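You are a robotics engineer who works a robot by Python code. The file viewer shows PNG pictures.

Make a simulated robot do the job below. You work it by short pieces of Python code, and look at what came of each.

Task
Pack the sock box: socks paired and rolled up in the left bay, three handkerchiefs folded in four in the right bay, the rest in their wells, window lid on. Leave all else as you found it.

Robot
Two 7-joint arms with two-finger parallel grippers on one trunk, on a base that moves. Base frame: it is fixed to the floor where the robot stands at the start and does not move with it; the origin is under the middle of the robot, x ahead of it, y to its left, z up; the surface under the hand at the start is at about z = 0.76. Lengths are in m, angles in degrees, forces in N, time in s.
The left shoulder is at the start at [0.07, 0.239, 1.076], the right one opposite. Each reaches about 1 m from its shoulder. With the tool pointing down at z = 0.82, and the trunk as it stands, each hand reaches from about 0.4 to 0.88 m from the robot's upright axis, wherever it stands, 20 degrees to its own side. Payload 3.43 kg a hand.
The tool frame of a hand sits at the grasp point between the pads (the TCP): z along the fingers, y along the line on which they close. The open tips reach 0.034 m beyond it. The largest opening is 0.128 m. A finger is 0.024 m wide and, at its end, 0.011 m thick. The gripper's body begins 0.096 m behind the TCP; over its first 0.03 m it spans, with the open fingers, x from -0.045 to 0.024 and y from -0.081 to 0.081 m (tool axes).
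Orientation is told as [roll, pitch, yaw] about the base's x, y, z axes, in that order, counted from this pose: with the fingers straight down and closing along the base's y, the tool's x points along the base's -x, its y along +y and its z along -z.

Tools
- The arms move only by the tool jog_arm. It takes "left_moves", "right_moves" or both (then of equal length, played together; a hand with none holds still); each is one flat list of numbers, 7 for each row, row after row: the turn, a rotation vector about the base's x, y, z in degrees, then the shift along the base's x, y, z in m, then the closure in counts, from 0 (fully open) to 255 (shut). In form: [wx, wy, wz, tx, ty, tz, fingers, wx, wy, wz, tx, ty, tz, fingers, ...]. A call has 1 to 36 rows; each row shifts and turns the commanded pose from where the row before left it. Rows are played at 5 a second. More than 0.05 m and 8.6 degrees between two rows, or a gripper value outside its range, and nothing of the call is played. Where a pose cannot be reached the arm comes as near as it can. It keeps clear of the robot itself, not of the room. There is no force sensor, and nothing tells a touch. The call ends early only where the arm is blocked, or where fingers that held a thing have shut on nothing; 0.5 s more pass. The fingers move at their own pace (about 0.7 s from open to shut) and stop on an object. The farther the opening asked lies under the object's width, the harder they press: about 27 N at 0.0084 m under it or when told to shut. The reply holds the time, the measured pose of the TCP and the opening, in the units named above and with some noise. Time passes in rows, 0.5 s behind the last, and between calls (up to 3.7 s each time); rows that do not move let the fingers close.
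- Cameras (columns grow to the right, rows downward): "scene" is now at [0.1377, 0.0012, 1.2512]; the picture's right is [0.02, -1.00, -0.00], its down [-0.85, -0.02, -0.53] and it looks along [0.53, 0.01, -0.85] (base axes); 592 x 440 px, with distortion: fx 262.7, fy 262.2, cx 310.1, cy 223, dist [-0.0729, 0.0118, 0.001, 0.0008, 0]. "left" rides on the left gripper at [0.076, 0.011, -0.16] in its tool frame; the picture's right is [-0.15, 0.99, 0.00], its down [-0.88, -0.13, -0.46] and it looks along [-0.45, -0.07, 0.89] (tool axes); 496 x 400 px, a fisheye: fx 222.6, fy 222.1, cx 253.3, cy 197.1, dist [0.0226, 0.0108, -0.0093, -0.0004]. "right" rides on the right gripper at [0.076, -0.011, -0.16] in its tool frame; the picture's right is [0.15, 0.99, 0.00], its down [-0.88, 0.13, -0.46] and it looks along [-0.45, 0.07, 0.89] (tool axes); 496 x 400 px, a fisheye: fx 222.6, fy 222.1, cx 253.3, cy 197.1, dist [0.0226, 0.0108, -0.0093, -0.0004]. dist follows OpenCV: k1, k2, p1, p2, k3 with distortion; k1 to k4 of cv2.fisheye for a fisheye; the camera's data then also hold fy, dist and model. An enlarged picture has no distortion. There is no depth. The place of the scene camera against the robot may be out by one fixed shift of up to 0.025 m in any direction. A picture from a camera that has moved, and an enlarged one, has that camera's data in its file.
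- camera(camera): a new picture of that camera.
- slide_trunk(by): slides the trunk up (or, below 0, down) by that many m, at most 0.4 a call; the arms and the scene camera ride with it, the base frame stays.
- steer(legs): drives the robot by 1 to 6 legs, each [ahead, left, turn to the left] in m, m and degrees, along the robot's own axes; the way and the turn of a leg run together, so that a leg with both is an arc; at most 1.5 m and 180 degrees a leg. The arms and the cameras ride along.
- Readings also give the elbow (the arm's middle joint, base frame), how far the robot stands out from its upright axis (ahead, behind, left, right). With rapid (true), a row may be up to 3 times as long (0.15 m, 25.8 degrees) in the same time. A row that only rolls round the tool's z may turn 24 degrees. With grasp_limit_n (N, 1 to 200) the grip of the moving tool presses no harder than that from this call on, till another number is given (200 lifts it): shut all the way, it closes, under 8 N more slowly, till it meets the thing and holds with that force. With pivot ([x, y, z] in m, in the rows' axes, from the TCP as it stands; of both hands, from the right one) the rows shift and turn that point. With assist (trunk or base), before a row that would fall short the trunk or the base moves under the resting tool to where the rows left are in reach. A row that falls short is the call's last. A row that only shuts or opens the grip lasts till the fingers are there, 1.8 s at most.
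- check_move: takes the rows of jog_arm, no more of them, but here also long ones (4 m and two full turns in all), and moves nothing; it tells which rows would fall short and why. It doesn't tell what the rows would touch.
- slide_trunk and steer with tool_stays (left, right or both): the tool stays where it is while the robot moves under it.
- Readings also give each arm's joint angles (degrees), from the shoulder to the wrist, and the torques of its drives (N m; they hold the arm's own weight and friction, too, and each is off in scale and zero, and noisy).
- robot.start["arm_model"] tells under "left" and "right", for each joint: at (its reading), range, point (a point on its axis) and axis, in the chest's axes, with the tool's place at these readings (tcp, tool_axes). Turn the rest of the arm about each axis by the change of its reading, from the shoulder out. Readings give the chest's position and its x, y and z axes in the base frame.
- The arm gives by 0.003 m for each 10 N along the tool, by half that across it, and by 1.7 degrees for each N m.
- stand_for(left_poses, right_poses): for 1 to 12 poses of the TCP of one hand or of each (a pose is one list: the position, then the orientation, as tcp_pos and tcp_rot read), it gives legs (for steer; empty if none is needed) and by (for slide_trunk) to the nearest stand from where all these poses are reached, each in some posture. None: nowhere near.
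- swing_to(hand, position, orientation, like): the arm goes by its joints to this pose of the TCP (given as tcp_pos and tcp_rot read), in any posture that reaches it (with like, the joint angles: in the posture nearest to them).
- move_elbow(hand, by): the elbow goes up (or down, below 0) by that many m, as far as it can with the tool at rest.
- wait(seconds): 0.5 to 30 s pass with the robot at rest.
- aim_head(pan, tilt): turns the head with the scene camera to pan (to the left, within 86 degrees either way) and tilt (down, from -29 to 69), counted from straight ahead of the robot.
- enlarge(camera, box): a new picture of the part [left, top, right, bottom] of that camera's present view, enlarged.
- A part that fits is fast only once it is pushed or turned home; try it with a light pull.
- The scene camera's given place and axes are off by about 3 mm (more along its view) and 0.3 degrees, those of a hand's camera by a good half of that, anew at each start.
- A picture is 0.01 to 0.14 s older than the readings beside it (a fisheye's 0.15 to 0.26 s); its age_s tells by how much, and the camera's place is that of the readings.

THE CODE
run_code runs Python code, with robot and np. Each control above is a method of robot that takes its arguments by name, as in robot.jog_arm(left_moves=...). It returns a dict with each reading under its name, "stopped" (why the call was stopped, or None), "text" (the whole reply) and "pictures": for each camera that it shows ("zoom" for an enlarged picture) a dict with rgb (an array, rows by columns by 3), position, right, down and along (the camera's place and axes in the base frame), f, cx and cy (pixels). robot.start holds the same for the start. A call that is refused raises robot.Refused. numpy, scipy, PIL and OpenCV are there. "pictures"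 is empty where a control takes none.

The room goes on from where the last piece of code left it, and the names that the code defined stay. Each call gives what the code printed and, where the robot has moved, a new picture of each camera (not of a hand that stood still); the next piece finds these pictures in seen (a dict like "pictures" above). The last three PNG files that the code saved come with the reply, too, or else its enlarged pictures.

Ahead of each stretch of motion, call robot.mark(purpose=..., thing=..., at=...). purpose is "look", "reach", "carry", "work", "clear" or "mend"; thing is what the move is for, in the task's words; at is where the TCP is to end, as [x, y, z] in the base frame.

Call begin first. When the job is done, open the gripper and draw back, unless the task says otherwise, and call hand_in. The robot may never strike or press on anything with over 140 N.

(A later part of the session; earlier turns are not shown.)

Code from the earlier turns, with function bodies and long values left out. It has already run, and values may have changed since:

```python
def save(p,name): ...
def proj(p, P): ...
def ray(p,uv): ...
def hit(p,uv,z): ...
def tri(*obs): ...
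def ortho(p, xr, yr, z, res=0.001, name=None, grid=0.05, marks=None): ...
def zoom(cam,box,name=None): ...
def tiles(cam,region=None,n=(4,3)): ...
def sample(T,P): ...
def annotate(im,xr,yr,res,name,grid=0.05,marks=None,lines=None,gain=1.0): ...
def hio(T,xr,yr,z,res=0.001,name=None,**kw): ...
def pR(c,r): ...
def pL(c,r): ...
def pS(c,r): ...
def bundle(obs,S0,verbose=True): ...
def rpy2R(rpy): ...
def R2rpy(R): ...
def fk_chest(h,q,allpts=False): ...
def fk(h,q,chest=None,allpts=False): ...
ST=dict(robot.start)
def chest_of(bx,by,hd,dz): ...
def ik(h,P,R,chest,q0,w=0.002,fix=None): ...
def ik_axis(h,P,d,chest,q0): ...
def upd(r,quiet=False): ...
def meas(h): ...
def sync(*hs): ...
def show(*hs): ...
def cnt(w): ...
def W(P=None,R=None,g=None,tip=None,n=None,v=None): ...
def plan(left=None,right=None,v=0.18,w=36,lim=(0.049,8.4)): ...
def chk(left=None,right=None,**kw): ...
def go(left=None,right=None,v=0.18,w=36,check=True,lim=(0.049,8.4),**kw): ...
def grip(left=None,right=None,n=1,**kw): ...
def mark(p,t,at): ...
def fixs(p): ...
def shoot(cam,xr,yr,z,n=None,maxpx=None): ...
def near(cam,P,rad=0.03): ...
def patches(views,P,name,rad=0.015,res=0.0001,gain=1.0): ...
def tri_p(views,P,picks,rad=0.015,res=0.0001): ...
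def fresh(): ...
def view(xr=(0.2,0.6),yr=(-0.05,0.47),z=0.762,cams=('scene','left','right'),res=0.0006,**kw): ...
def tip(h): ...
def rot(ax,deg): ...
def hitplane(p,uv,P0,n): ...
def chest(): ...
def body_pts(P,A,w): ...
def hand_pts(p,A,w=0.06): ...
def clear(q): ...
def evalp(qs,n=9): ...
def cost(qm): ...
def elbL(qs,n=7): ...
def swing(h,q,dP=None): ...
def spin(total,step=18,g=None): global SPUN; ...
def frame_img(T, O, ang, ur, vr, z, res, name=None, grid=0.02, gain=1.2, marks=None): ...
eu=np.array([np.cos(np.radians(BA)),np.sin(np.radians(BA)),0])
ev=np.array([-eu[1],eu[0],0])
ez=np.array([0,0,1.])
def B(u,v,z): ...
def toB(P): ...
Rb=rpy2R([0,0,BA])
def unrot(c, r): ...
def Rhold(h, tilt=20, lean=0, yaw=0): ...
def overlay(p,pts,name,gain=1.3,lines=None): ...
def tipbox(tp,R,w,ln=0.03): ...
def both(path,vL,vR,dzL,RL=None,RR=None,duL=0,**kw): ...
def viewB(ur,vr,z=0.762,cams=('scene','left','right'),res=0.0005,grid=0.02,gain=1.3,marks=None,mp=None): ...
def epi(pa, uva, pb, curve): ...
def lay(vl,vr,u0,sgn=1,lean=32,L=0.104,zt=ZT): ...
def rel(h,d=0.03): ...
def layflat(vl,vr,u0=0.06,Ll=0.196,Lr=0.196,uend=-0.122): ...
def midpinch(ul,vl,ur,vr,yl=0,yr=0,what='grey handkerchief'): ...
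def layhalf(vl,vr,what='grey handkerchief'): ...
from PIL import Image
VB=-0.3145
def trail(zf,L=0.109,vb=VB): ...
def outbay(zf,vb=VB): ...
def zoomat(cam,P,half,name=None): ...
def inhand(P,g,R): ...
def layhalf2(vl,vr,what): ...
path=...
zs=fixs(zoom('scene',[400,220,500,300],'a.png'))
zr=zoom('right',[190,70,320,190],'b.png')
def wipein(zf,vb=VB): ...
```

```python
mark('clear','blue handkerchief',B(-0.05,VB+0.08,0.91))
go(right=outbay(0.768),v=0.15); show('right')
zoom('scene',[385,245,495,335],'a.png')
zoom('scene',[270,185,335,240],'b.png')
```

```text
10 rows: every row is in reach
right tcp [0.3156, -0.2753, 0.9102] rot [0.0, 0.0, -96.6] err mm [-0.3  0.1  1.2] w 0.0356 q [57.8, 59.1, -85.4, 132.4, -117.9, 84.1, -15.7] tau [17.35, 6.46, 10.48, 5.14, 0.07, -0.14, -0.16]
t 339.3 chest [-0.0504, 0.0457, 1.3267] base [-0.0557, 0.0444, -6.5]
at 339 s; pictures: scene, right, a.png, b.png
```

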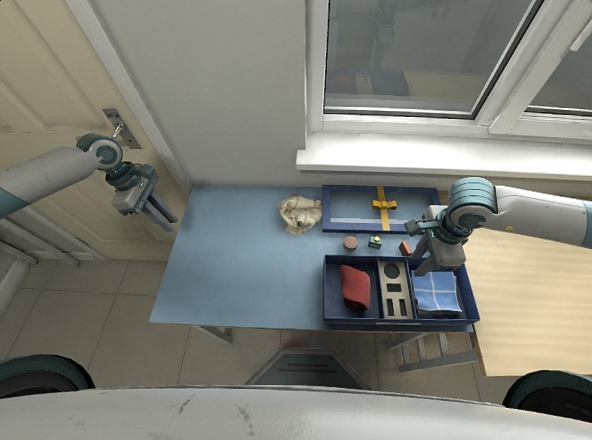

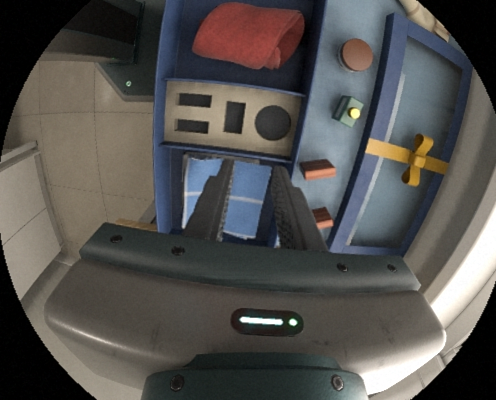

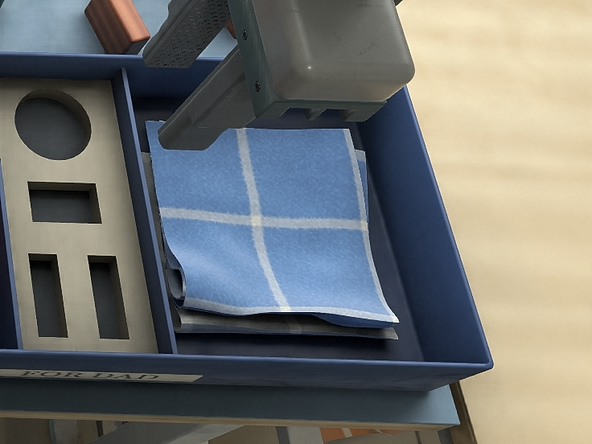

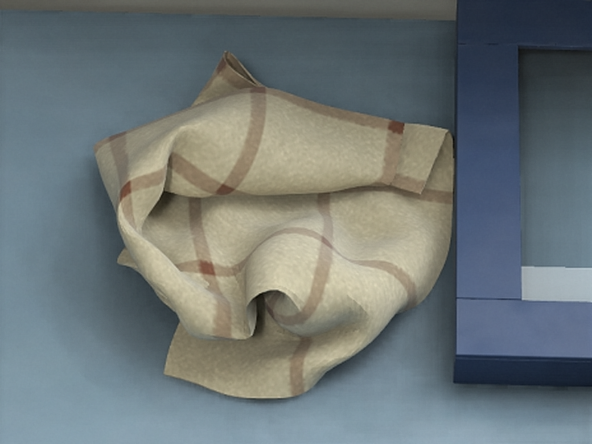

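```python
zoom('scene',[405,282,450,318],'a.png')
zoom('right',[175,140,255,200],'b.png')
Tb=viewB((0.06,0.28),(-0.04,0.17),z=0.762,cams=('scene',),res=0.0004)
import shutil; shutil.copy('a.png','c.png'); zoom('scene',[405,282,450,318],'a.png')
```

```text
at 339 s; pictures: b.png, c.png, a.png
```

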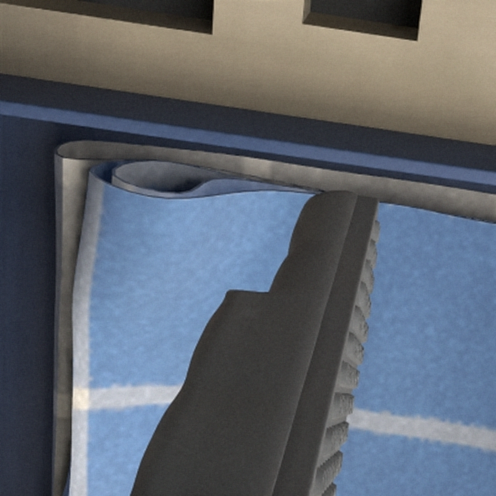

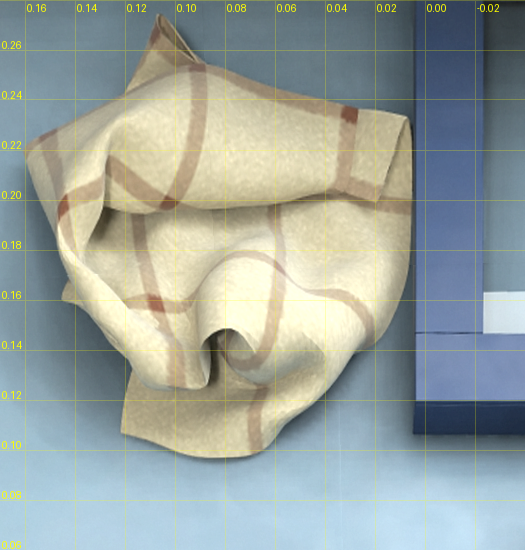

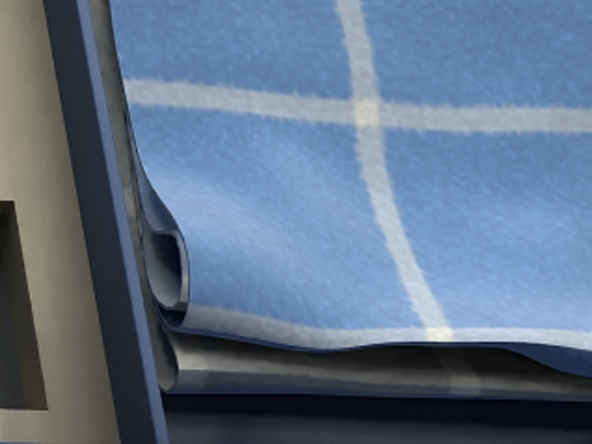

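```python
mark('reach','beige handkerchief (corners)',B(0.125,0.11,0.792))
go(left=[W(tip=B(0.09,0.33,0.855),R=Rhold('left',10,2)),W(tip=B(0.13,0.21,0.835),R=Rhold('left',8,0),g=0.036)],
   right=[W(tip=B(0.04,-0.14,0.875),R=Rhold('right',2)),W(tip=B(0.14,-0.035,0.855),R=Rhold('right',4))]); show()
Tb=viewB((0.07,0.29),(-0.04,0.18),z=0.765,cams=('scene','left','right'),res=0.0003)
```

```text
9 rows: every row is in reach
left tcp [0.5466, 0.1505, 0.8695] rot [0.5, 8.0, 83.6] err mm [-0.3  0.6  0.8] w 0.0362 q [57.8, 37.0, -76.4, 97.2, 68.6, -80.0, 147.3] tau [24.34, 1.2, 8.62, 3.08, 0.21, 0.39, -0.03]
right tcp [0.5279, -0.1023, 0.8891] rot [-0.2, 4.0, -96.6] err mm [ 0.4 -0.6  0.2] w 0.0356 q [64.3, 25.7, -82.8, 93.6, -111.7, 83.5, -22.9] tau [30.14, 2.47, 13.44, 5.32, 0.1, -0.27, -0.17]
t 341.6 chest [-0.0487, 0.0455, 1.3259] base [-0.0557, 0.0444, -6.5]
at 342 s; pictures: scene, right, left, a.png, b.png, c.png
```

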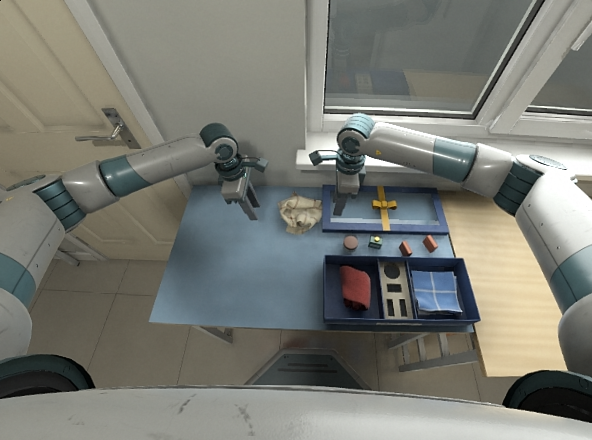

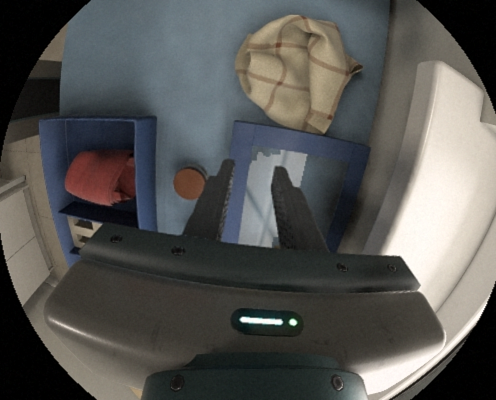

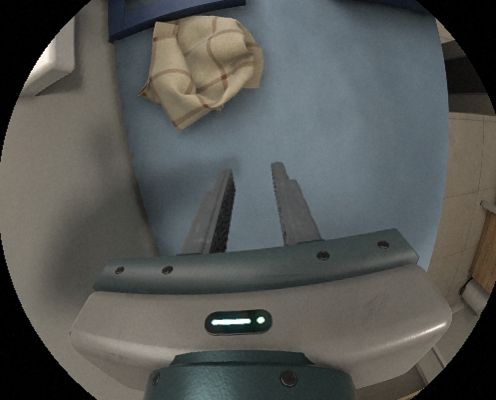

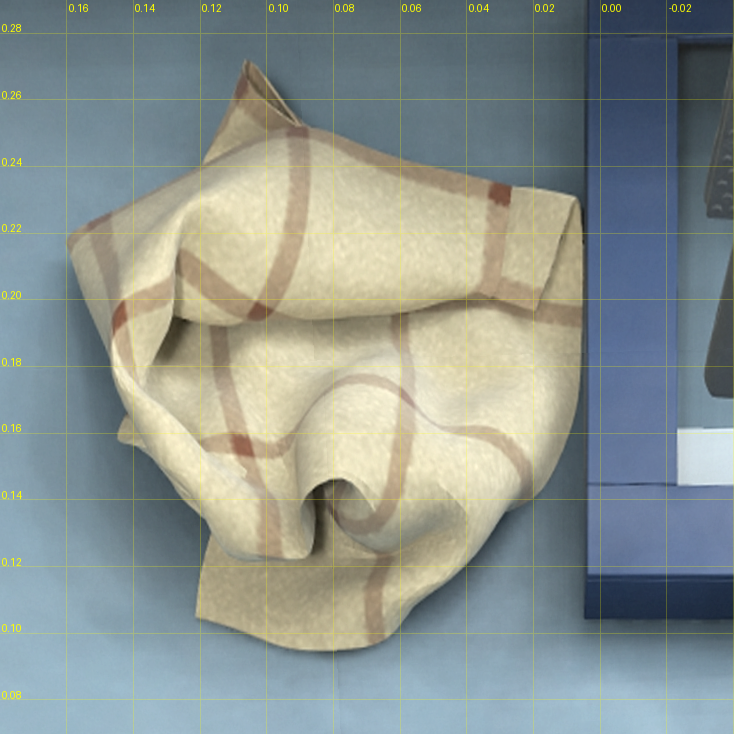

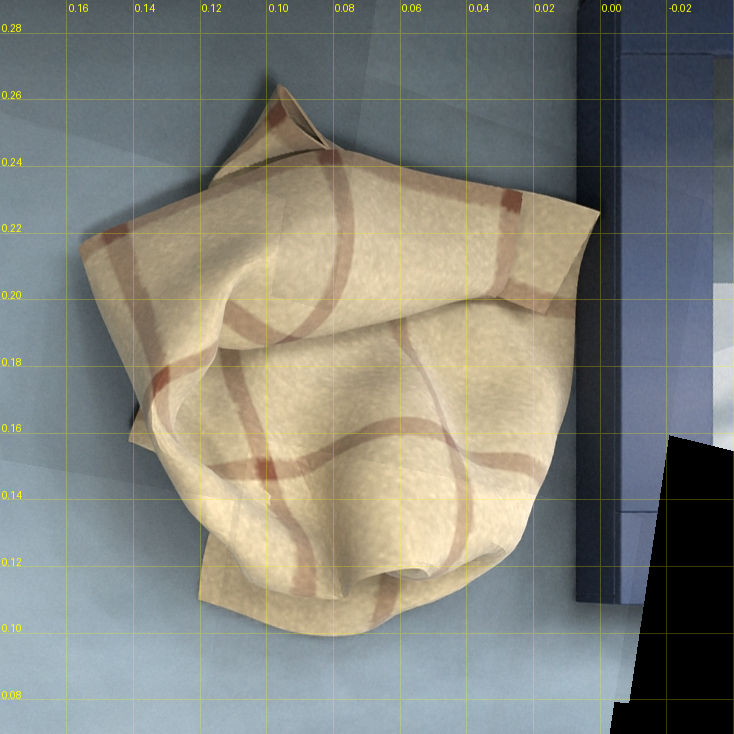

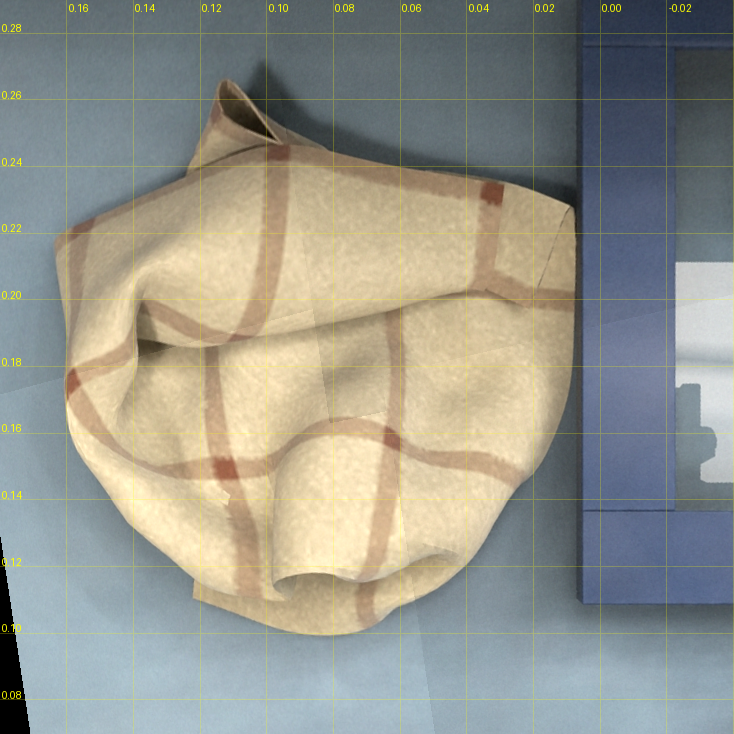

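```python
zs=zoomat('scene',B(0.18,0.08,0.775),27,'a.png'); zl=zoom('left',[130,5,275,140],'b.png'); zr=zoom('right',[228,5,372,140],'c.png')
```

```text
at 342 s; pictures: a.png, b.png, c.png
```

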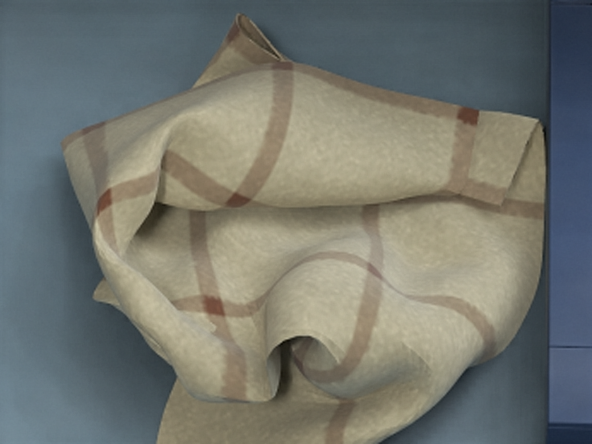

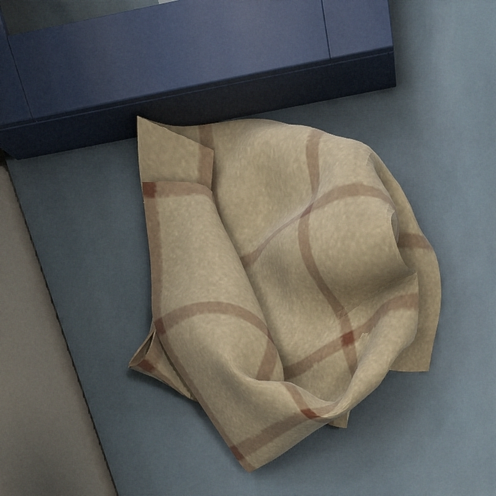

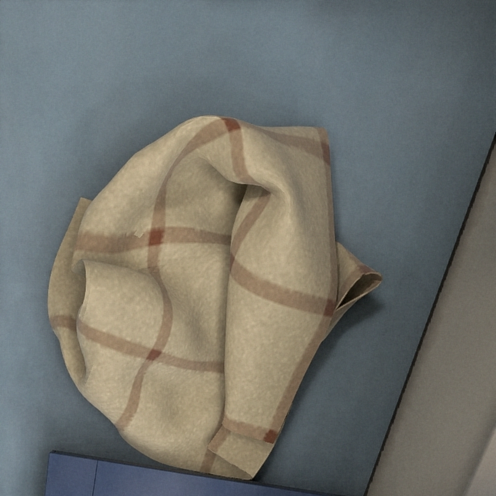

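```python
Rl=rot(ez,-11)@Rb
L=[W(tip=B(0.095,0.14,0.82),R=rot(ez,30)@rot(eu,-3)@Rb,g=0.028),W(tip=B(0.091,0.0995,0.79),R=Rl,g=0.026),W(tip=B(0.094,0.099,0.770),n=2),W(tip=B(0.110,0.096,0.7645),n=2),W(tip=B(0.1115,0.0957,0.758),n=2)]
Rr_=[W(tip=B(0.10,-0.08,0.865),R=Rhold('right',6)),W(tip=B(0.08,-0.095,0.87),R=Rhold('right',8)),W(),W(),W()]
mark('reach','beige handkerchief (corner)',B(0.1115,0.0957,0.792))
go(left=L,right=Rr_,w=42); show()
zoom('left',[170,100,330,230],'a.png'); zoom('right',[200,10,360,140],'b.png')
```

```text
19 rows: every row is in reach
left tcp [0.5144, 0.0335, 0.7952] rot [0.2, -0.1, -17.6] err mm [-0.3 -0.3  3.2] w 0.0262 q [63.6, 19.1, -96.8, 87.0, 64.7, -74.3, 61.8] tau [24.86, -0.85, 6.67, 2.74, -0.11, 0.2, -0.18]
right tcp [0.4602, -0.1573, 0.9037] rot [0.0, 8.0, -96.6] err mm [-0.5 -0.7  0. ] w 0.0356 q [61.4, 38.5, -81.1, 109.5, -111.4, 81.1, -20.5] tau [26.37, 4.04, 13.14, 5.1, 0.16, -0.24, -0.18]
t 346.3 chest [-0.0499, 0.0444, 1.3264] base [-0.0557, 0.0444, -6.5]
at 346 s; pictures: scene, right, left, a.png, b.png
```

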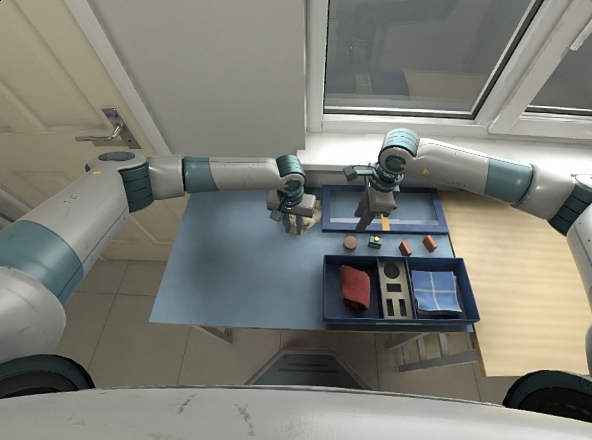

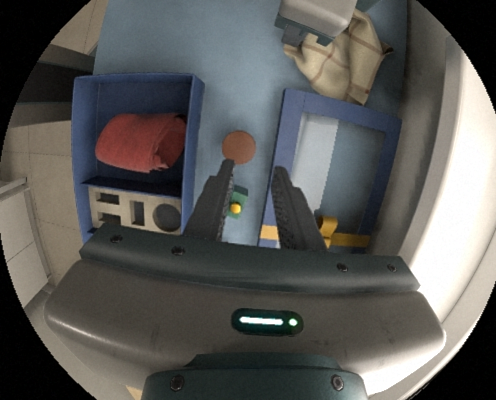

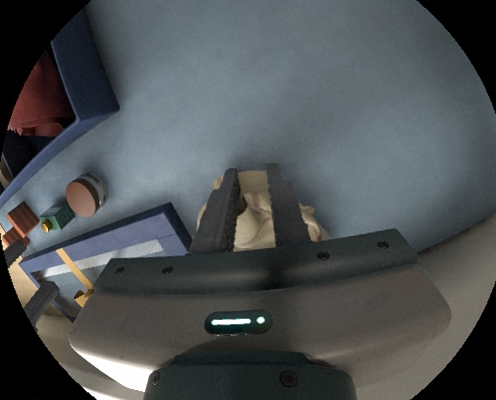

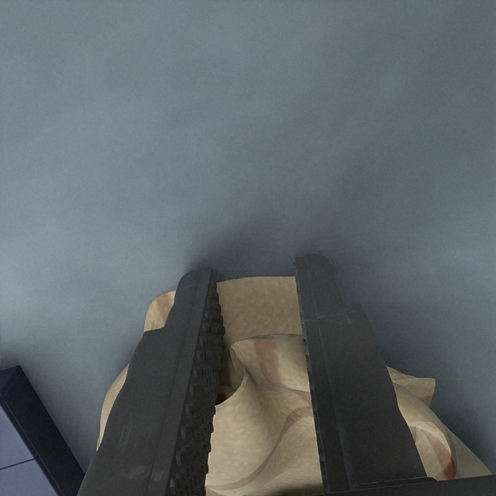

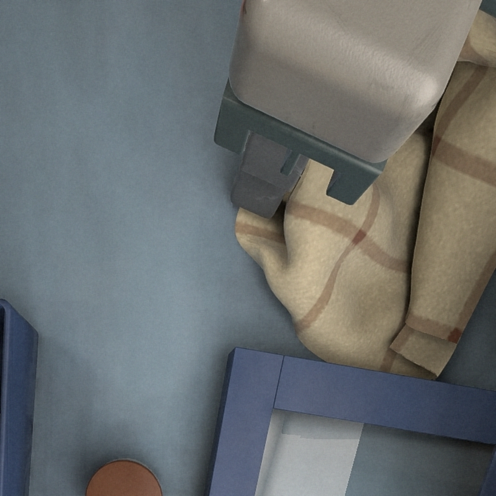

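```python
zl=zoom('left',[170,100,330,230])
for uv in [(235,340),(270,335),(255,277),(300,335)]:
    print(uv,[inhand(hit(zl,uv,z),tip('left'),Rl) for z in (0.762,0.772,0.782)])
zoom('left',[215,150,295,215],'a.png')
```

```text
(235, 340) [array([-0.016, -0.011, -0.004]), array([-0.011, -0.01 , -0.014]), array([-0.006, -0.009, -0.024])]
(270, 335) [array([-0.016,  0.001, -0.004]), array([-0.011,  0.001, -0.014]), array([-0.006,  0.002, -0.024])]
(255, 277) [array([ 0.006, -0.001, -0.004]), array([ 0.01 , -0.001, -0.014]), array([ 0.013,  0.   , -0.024])]
(300, 335) [array([-0.017,  0.011, -0.004]), array([-0.012,  0.011, -0.014]), array([-0.007,  0.011, -0.024])]
at 346 s; pictures: a.png
```

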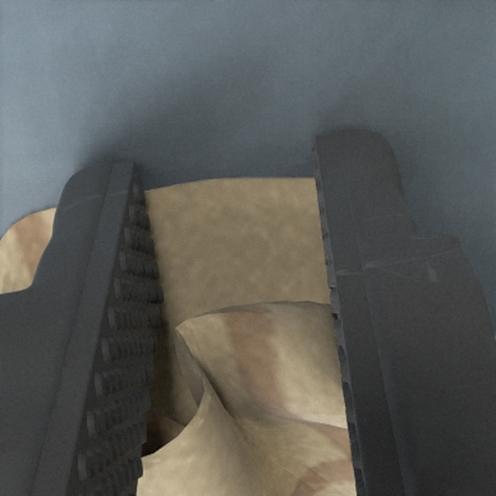

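```python
mark('work','beige handkerchief (spread out)',B(-0.03,0.33,0.793))
go(left=[W(tip=B(0.06,0.105,0.7585)),W(tip=B(0.0,0.16,0.7585),R=rot(ez,-4)@Rb)],v=0.12); show('left')
zoom('left',[170,100,330,230],'a.png'); zoom('scene',[230,185,340,285],'b.png'); zoom('right',[150,0,370,130],'c.png')
```

```text
7 rows: every row is in reach
left tcp [0.4115, 0.1101, 0.7952] rot [0.2, -0.5, -10.9] err mm [ 0.1 -0.5  2.7] w 0.0264 q [59.0, 31.6, -98.9, 110.3, 54.9, -77.3, 80.6] tau [19.24, 0.72, 4.75, 3.33, 0.43, -0.13, -0.13]
t 348.2 chest [-0.05, 0.0448, 1.3267] base [-0.0557, 0.0444, -6.5]
at 348 s; pictures: scene, left, a.png, b.png, c.png
```

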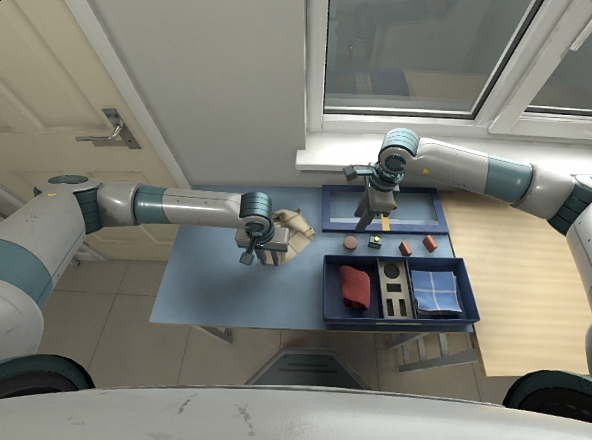

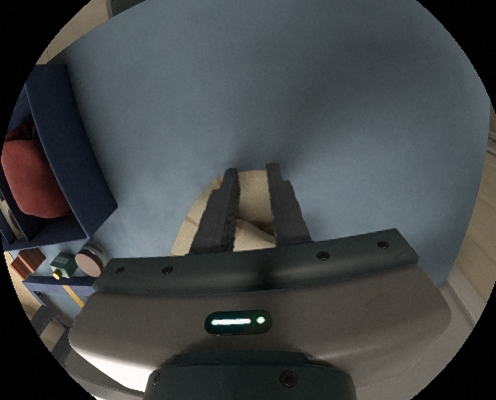

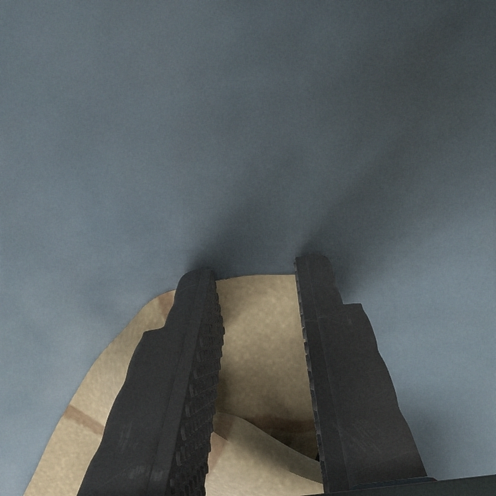

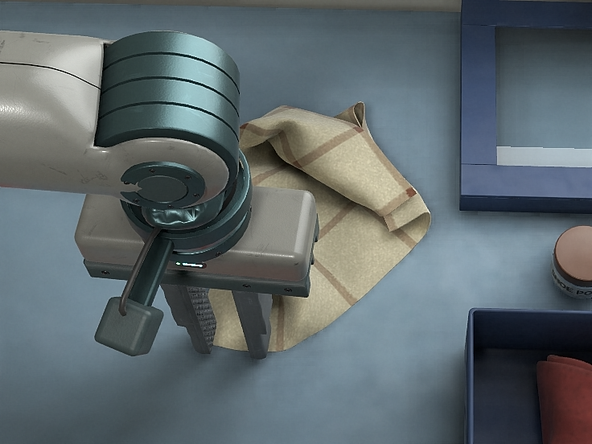

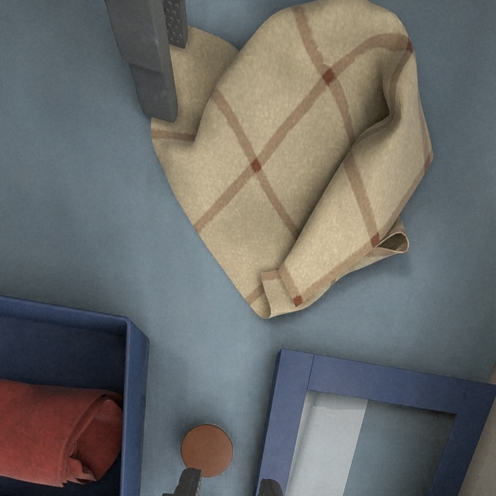

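```python
grip(left=0); show('left')
if ST['left_gripper_width']>0.001:
    go(left=[W(tip=B(0.03,0.17,0.83)),W(tip=B(0.09,0.22,0.96),R=rot(ez,10)@Rb),W(tip=B(0.10,0.27,1.075),R=rot(ez,20)@Rb)],v=0.16); show('left')
zoom('scene',[170,130,330,270],'a.png'); zoom('right',[150,0,370,130],'c.png')
```

```text
left tcp [0.4114, 0.1105, 0.7953] rot [0.0, 0.1, -10.9] err mm [ 0.  -0.1  2.8] w 0.0 q [59.0, 31.7, -98.7, 110.1, 55.6, -77.1, 80.0] tau [20.51, 0.59, 5.86, 3.84, 0.11, 0.14, -0.07]
t 353.5 chest [-0.05, 0.0447, 1.3266] base [-0.0557, 0.0444, -6.5]
at 354 s; pictures: scene, left, a.png, c.png
```

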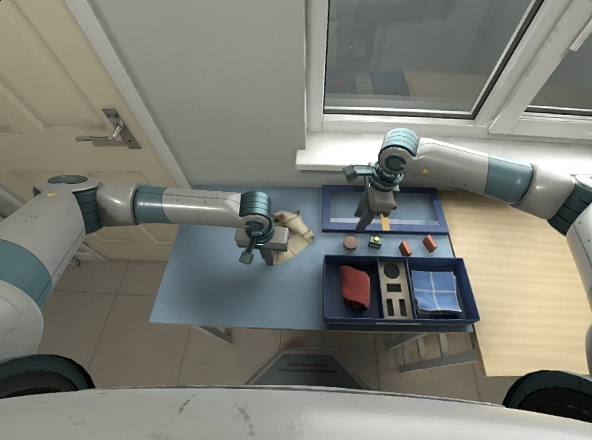

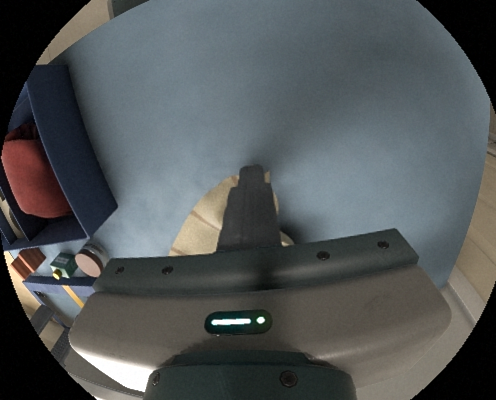

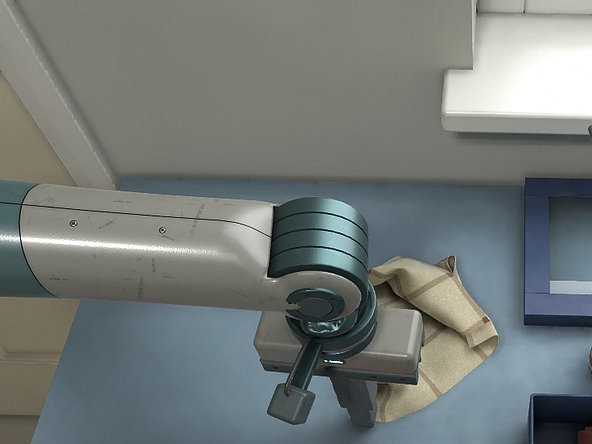

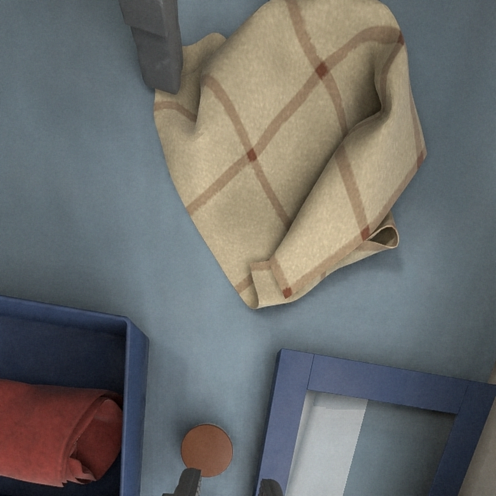

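```python
mark('mend','beige handkerchief (corner)',B(0.005,0.16,0.792))
go(left=[W(tip=B(0.0,0.16,0.768),n=1),W(tip=B(0.003,0.16,0.782),g=0.04,n=3)]); show('left')
Tb=viewB((-0.04,0.20),(0.0,0.26),z=0.762,cams=('scene','left','right'),res=0.0004)
```

```text
4 rows: every row is in reach
left tcp [0.415, 0.1113, 0.8165] rot [0.1, -0.3, -10.4] err mm [0.6 1.  0.5] w 0.04 q [61.2, 32.3, -98.7, 112.3, 57.1, -78.3, 81.5] tau [22.12, 0.98, 7.25, 4.4, 0.29, 0.36, -0.18]
t 355.4 chest [-0.0495, 0.0448, 1.3268] base [-0.0557, 0.0444, -6.5]
at 355 s; pictures: scene, left, a.png, b.png, c.png
```

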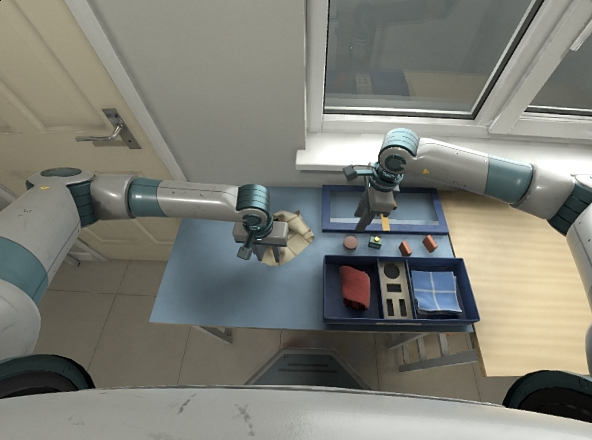

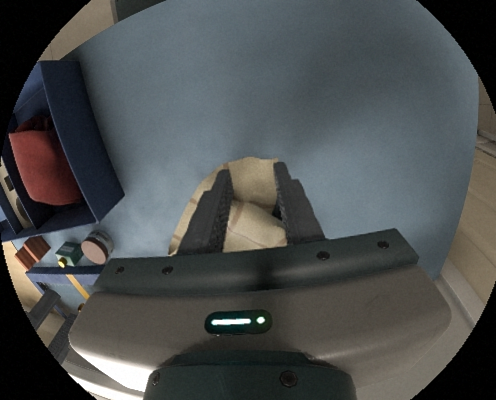

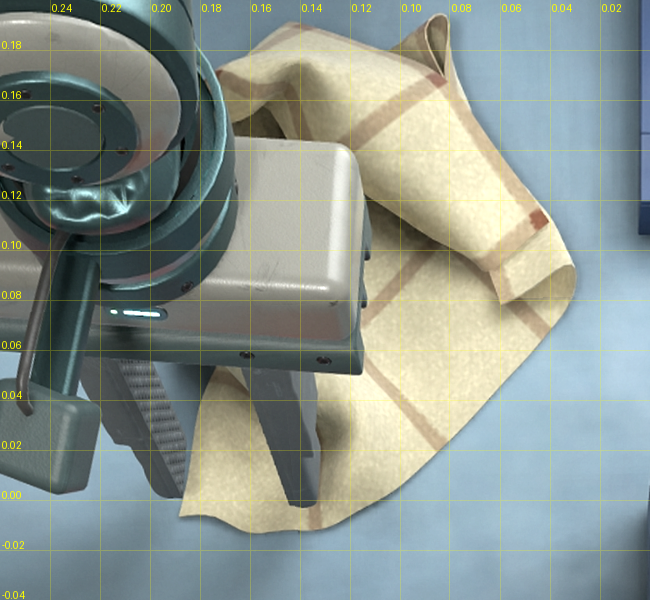

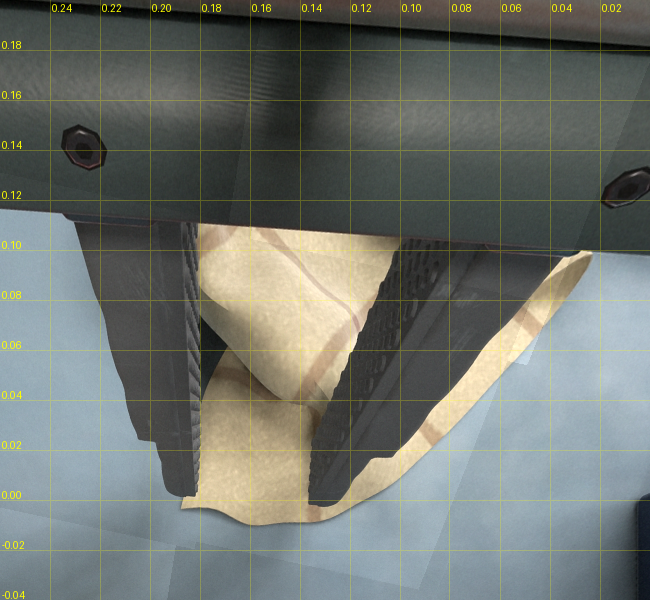

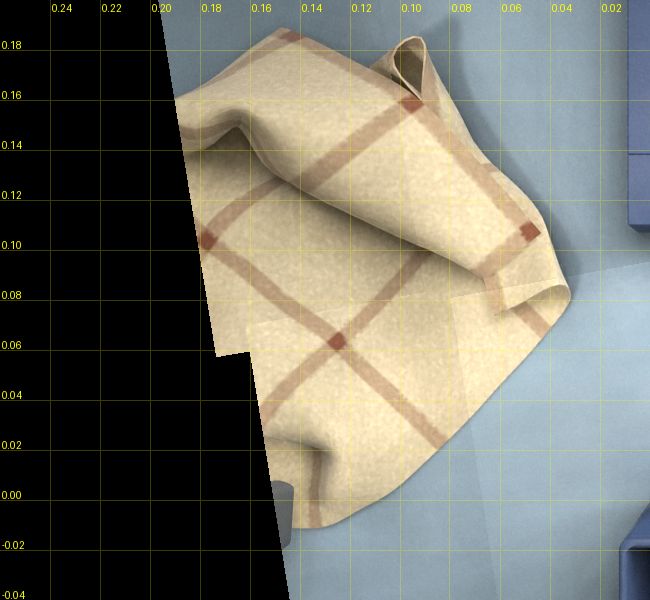

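```python
Rl=rot(ez,-6)@Rb
go(left=[W(tip=B(0.006,0.1525,0.770),R=Rl,n=2),W(tip=B(0.006,0.1525,0.758),n=2)])
zoom('left',[190,120,320,225],'a.png')
grip(left=0); show('left')
zoom('left',[190,120,320,225],'b.png'); zoom('right',[170,0,330,110],'c.png')
```

```text
4 rows: every row is in reach
left tcp [0.4176, 0.1032, 0.7952] rot [0.1, -0.2, -12.8] err mm [1.1 0.7 3.2] w 0.0028 q [59.8, 30.5, -99.3, 108.8, 56.1, -76.6, 78.2] tau [20.22, -0.38, 5.29, 3.38, 0.22, 0.41, -0.16]
t 361.6 chest [-0.0501, 0.0448, 1.3268] base [-0.0557, 0.0444, -6.5]
at 362 s; pictures: scene, left, a.png, b.png, c.png
```

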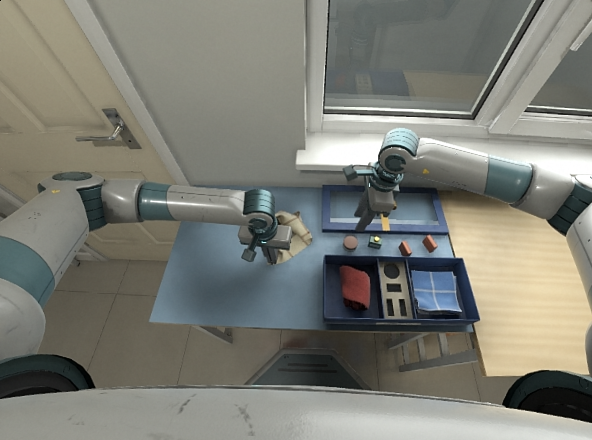

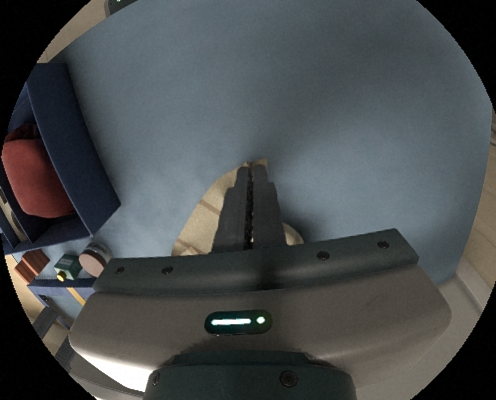

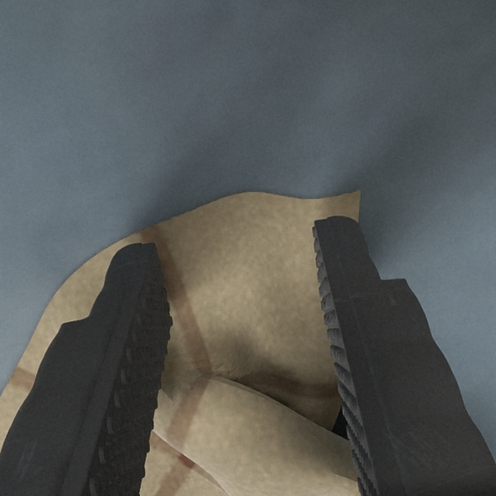

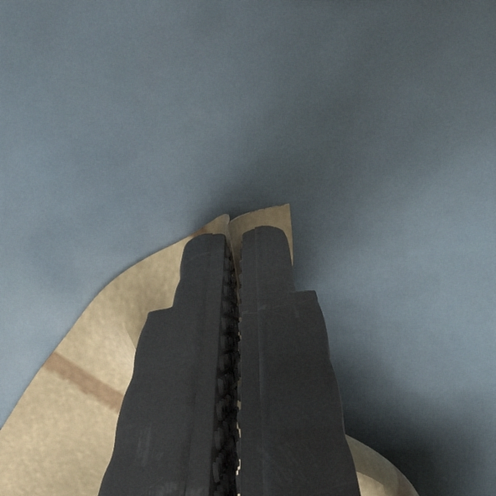

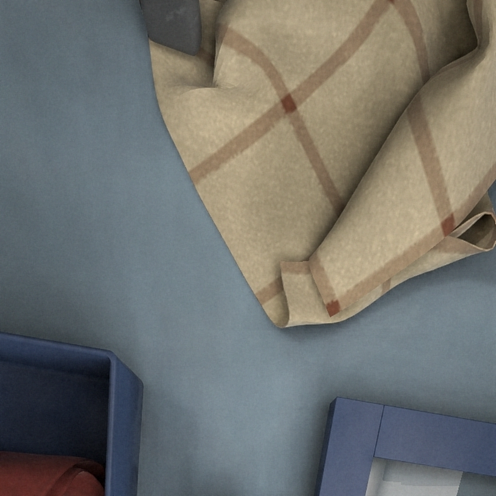

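```python
mark('work','beige handkerchief (spread out)',B(0.10,0.27,1.10))
go(left=[W(tip=B(0.03,0.16,0.83)),W(tip=B(0.09,0.20,0.96),R=Rb),W(tip=B(0.10,0.27,1.07),R=Rb)],v=0.17); show('left')
zoom('scene',[150,110,330,270],'a.png'); zoom('right',[150,0,370,130],'c.png')
```

```text
12 rows: every row is in reach
left tcp [0.5243, 0.2097, 1.1044] rot [0.0, -0.2, -6.9] err mm [0.8 1.4 0.4] w 0.0024 q [86.6, 45.9, -83.2, 113.4, 89.1, -94.8, 66.9] tau [25.07, -1.51, 9.41, -0.06, 0.21, 0.13, -0.06]
t 364.5 chest [-0.0493, 0.0455, 1.3291] base [-0.0557, 0.0444, -6.5]
at 365 s; pictures: scene, left, a.png, c.png
```

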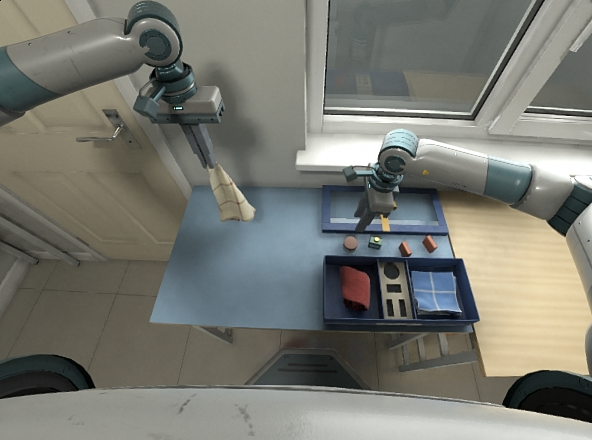

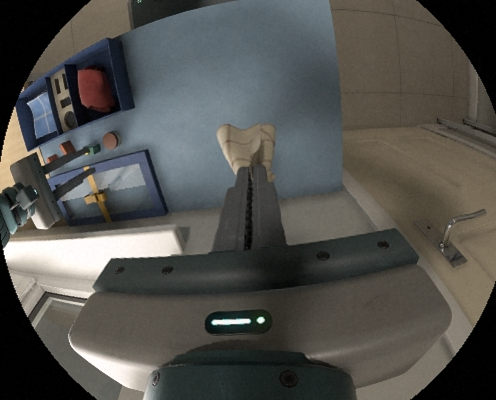

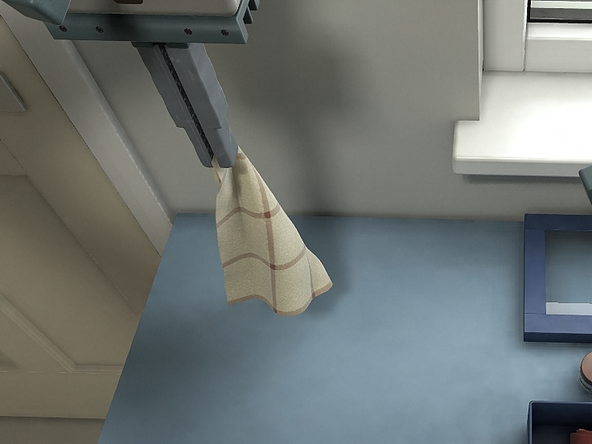

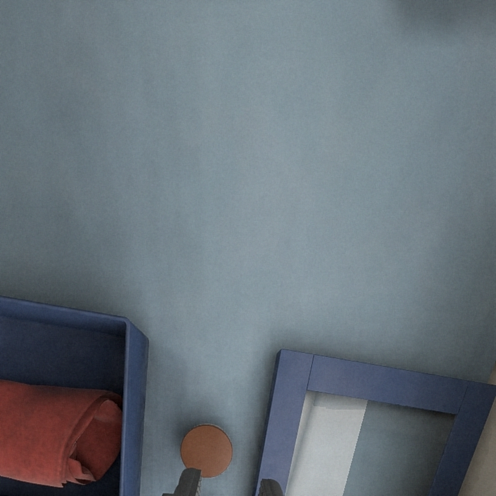

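```python
zs=fixs(zoom('scene',[180,150,290,232],'a.png')); zl=zoom('left',[195,105,305,195],'b.png')
p=robot.camera(camera='right')['pictures']['right']; Image.fromarray(p['rgb']).resize((992,800),Image.LANCZOS).save('c.png')
```

```text
at 369 s; pictures: a.png, b.png, c.png
```

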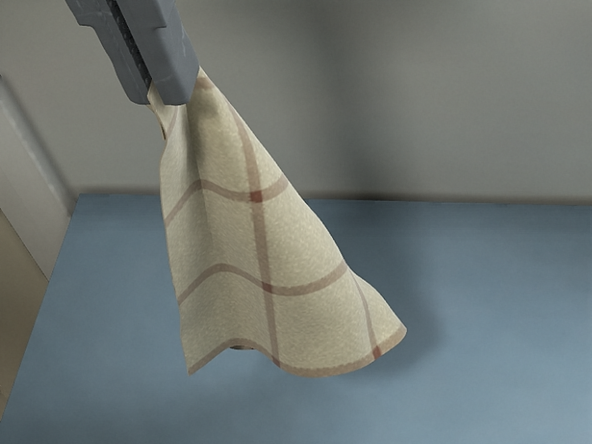

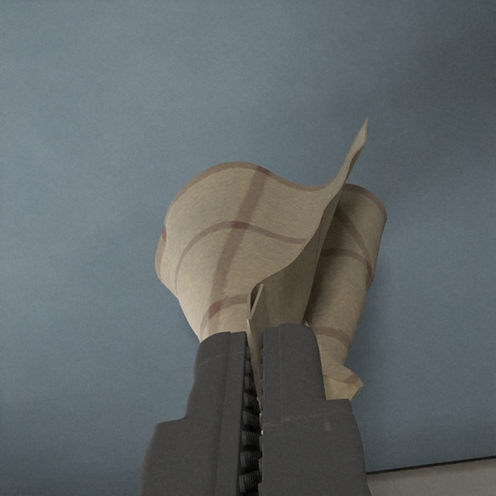

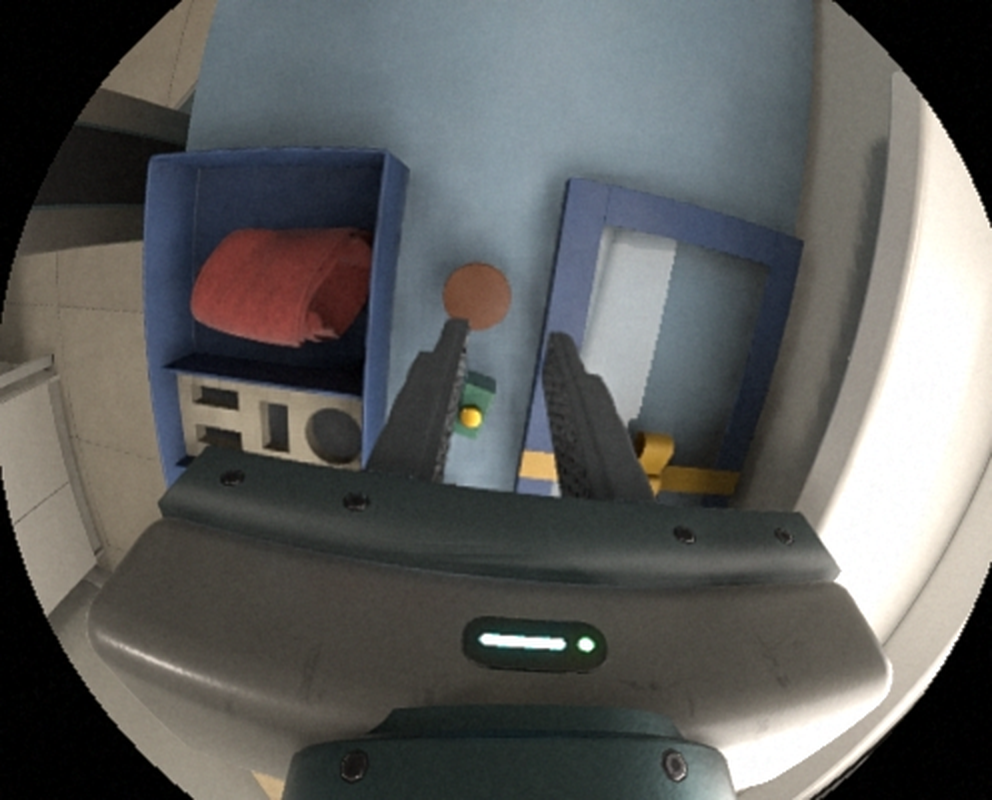

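```python
C,e=tri((zs,(190,374)),(zl,(367,118))); print(np.round(toB(C),4),e)
S1,e=tri((zs,(278,364)),(zl,(262,168))); print('stripe1',np.round(toB(S1),4),e)
S2,e=tri((zs,(377,356)),(zl,(163,235))); print('stripe2',np.round(toB(S2),4),e)
print(toB(tip('left')))
tl=tip('left'); yawL=92
tl2=B(0.10,0.29,1.07)
C2=tl2+rot(ez,yawL)@(C-tl); S12=tl2+rot(ez,yawL)@(S1-tl); print(np.round(toB(C2),3),np.round(toB(S12),3))
```

```text
[0.077 0.317 0.875] [0.0004, 0.0004]
stripe1 [0.091 0.274 0.867] [0.001, 0.001]
stripe2 [0.116 0.226 0.843] [0.0031, 0.0031]
[0.1  0.27 1.07]
[0.054 0.265 0.875] [0.097 0.281 0.867]
at 369 s; pictures: none, as the robot has not moved
```

```python
yawL=102; tl2=B(0.15,0.33,1.07)
C2=tl2+rot(ez,yawL)@(C-tl); print(np.round(toB(C2),3))
Rg=Rhold('right',78,0,-42); d=Rg[:,2]; print(np.round([d@eu,d@ev,d[2]],2))
pre=C2+[0,0,0.014]-0.045*d
L=[W(tip=B(0.12,0.29,1.07),R=rot(ez,40)@Rb),W(tip=B(0.14,0.32,1.07),R=rot(ez,80)@Rb),W(tip=tl2,R=rot(ez,yawL)@Rb)]
Rr_=[W(tip=B(0.06,0.03,0.89),R=Rhold('right',34,0,-14)),W(tip=B(0.05,0.16,0.90),R=Rhold('right',62,0,-32)),W(tip=pre,R=Rg,g=0.05)]
ok=chk(left=L,right=Rr_,w=42)
if ok:
    mark('reach','beige handkerchief (second corner)',C2)
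    go(left=L,right=Rr_,w=42); show()
    zoom('scene',[170,140,300,260],'a.png'); zoom('right',[150,20,360,220],'b.png'); zoom('left',[170,80,330,210],'c.png')
```

```text
[0.109 0.298 0.875]
[ 0.65  0.73 -0.21]
14 rows: every row is in reach
14 rows: every row is in reach
left tcp [0.5806, 0.2635, 1.1051] rot [0.3, -0.3, 95.2] err mm [0.5 1.5 1.1] w 0.0024 q [87.1, 48.0, -83.0, 102.1, 89.1, -95.5, 155.5] tau [25.77, -1.98, 9.32, 0.82, 0.34, 0.11, 0.0]
right tcp [0.4772, 0.1847, 0.9063] rot [0.0, 77.8, -138.5] err mm [-0.2  0.9  0.6] w 0.0496 q [0.0, -4.7, -39.3, 102.2, -164.4, 28.8, -19.2] tau [9.83, -4.07, -0.39, 11.52, 0.25, -1.42, -0.2]
t 373.1 chest [-0.0504, 0.0473, 1.3259] base [-0.0557, 0.0444, -6.5]
at 374 s; pictures: scene, right, left, a.png, b.png, c.png
```

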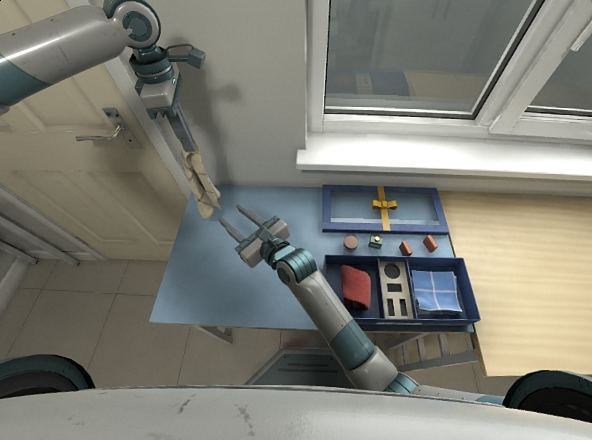

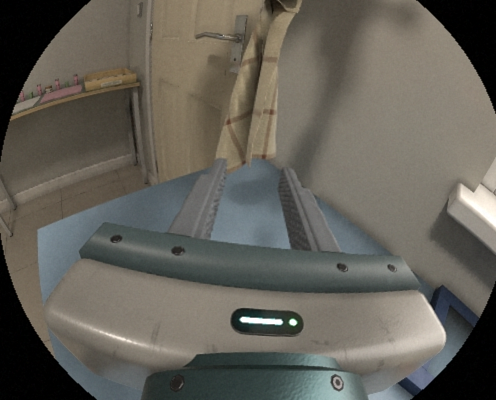

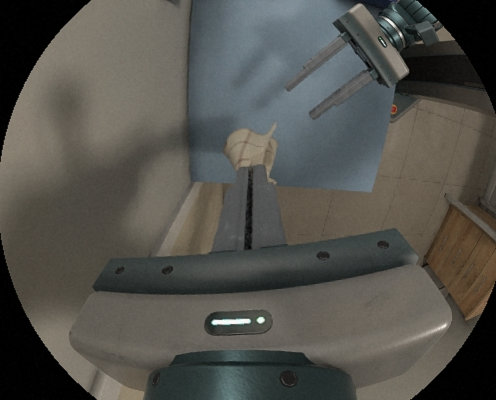

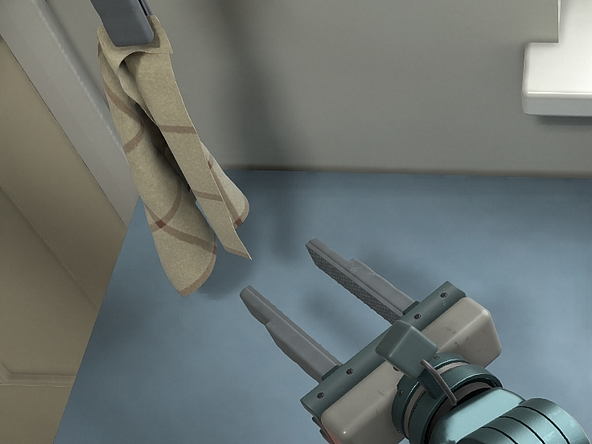

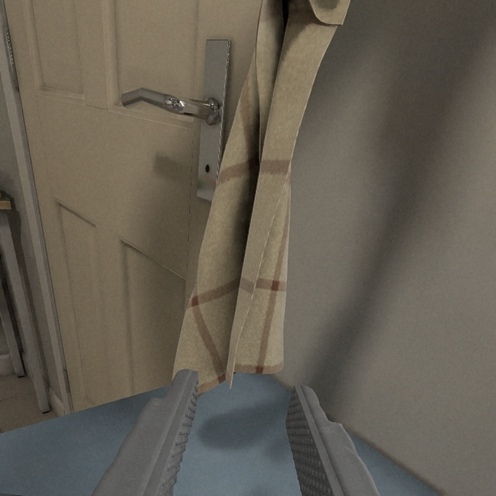

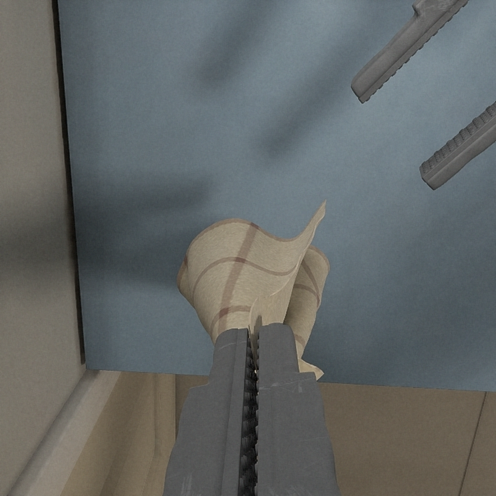

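```python
zs=fixs(zoom('scene',[170,140,300,260])); zr=zoom('right',[150,20,360,220]); zl=zoom('left',[170,80,330,210])
C,e=tri((zs,(251,259)),(zr,(231,389)),(zl,(325,201))); print(np.round(toB(C),4),e,inhand(C,tip('right'),Rg))
E1,e=tri((zs,(225,199)),(zr,(253,292))); print(np.round(toB(E1),4),e,inhand(E1,tip('right'),Rg))
print({k:v for k,v in ST.items() if 'elbow' in k})
print(np.round(toB(np.array(ST['right_elbow'])),3) if 'right_elbow' in ST else '')
```

```text
[0.108 0.306 0.874] [0.002, 0.0022, 0.0006] [-0.014 -0.006  0.054]
[0.115 0.307 0.94 ] [0.0019, 0.0019] [ 0.052 -0.002  0.046]
{'left_elbow': [0.383, 0.536, 1.314], 'right_elbow': [0.019, -0.148, 0.901]}
[-0.36  -0.142  0.901]
at 376 s; pictures: 1173_zoom.png, 1174_zoom.png, 1175_zoom.png
```

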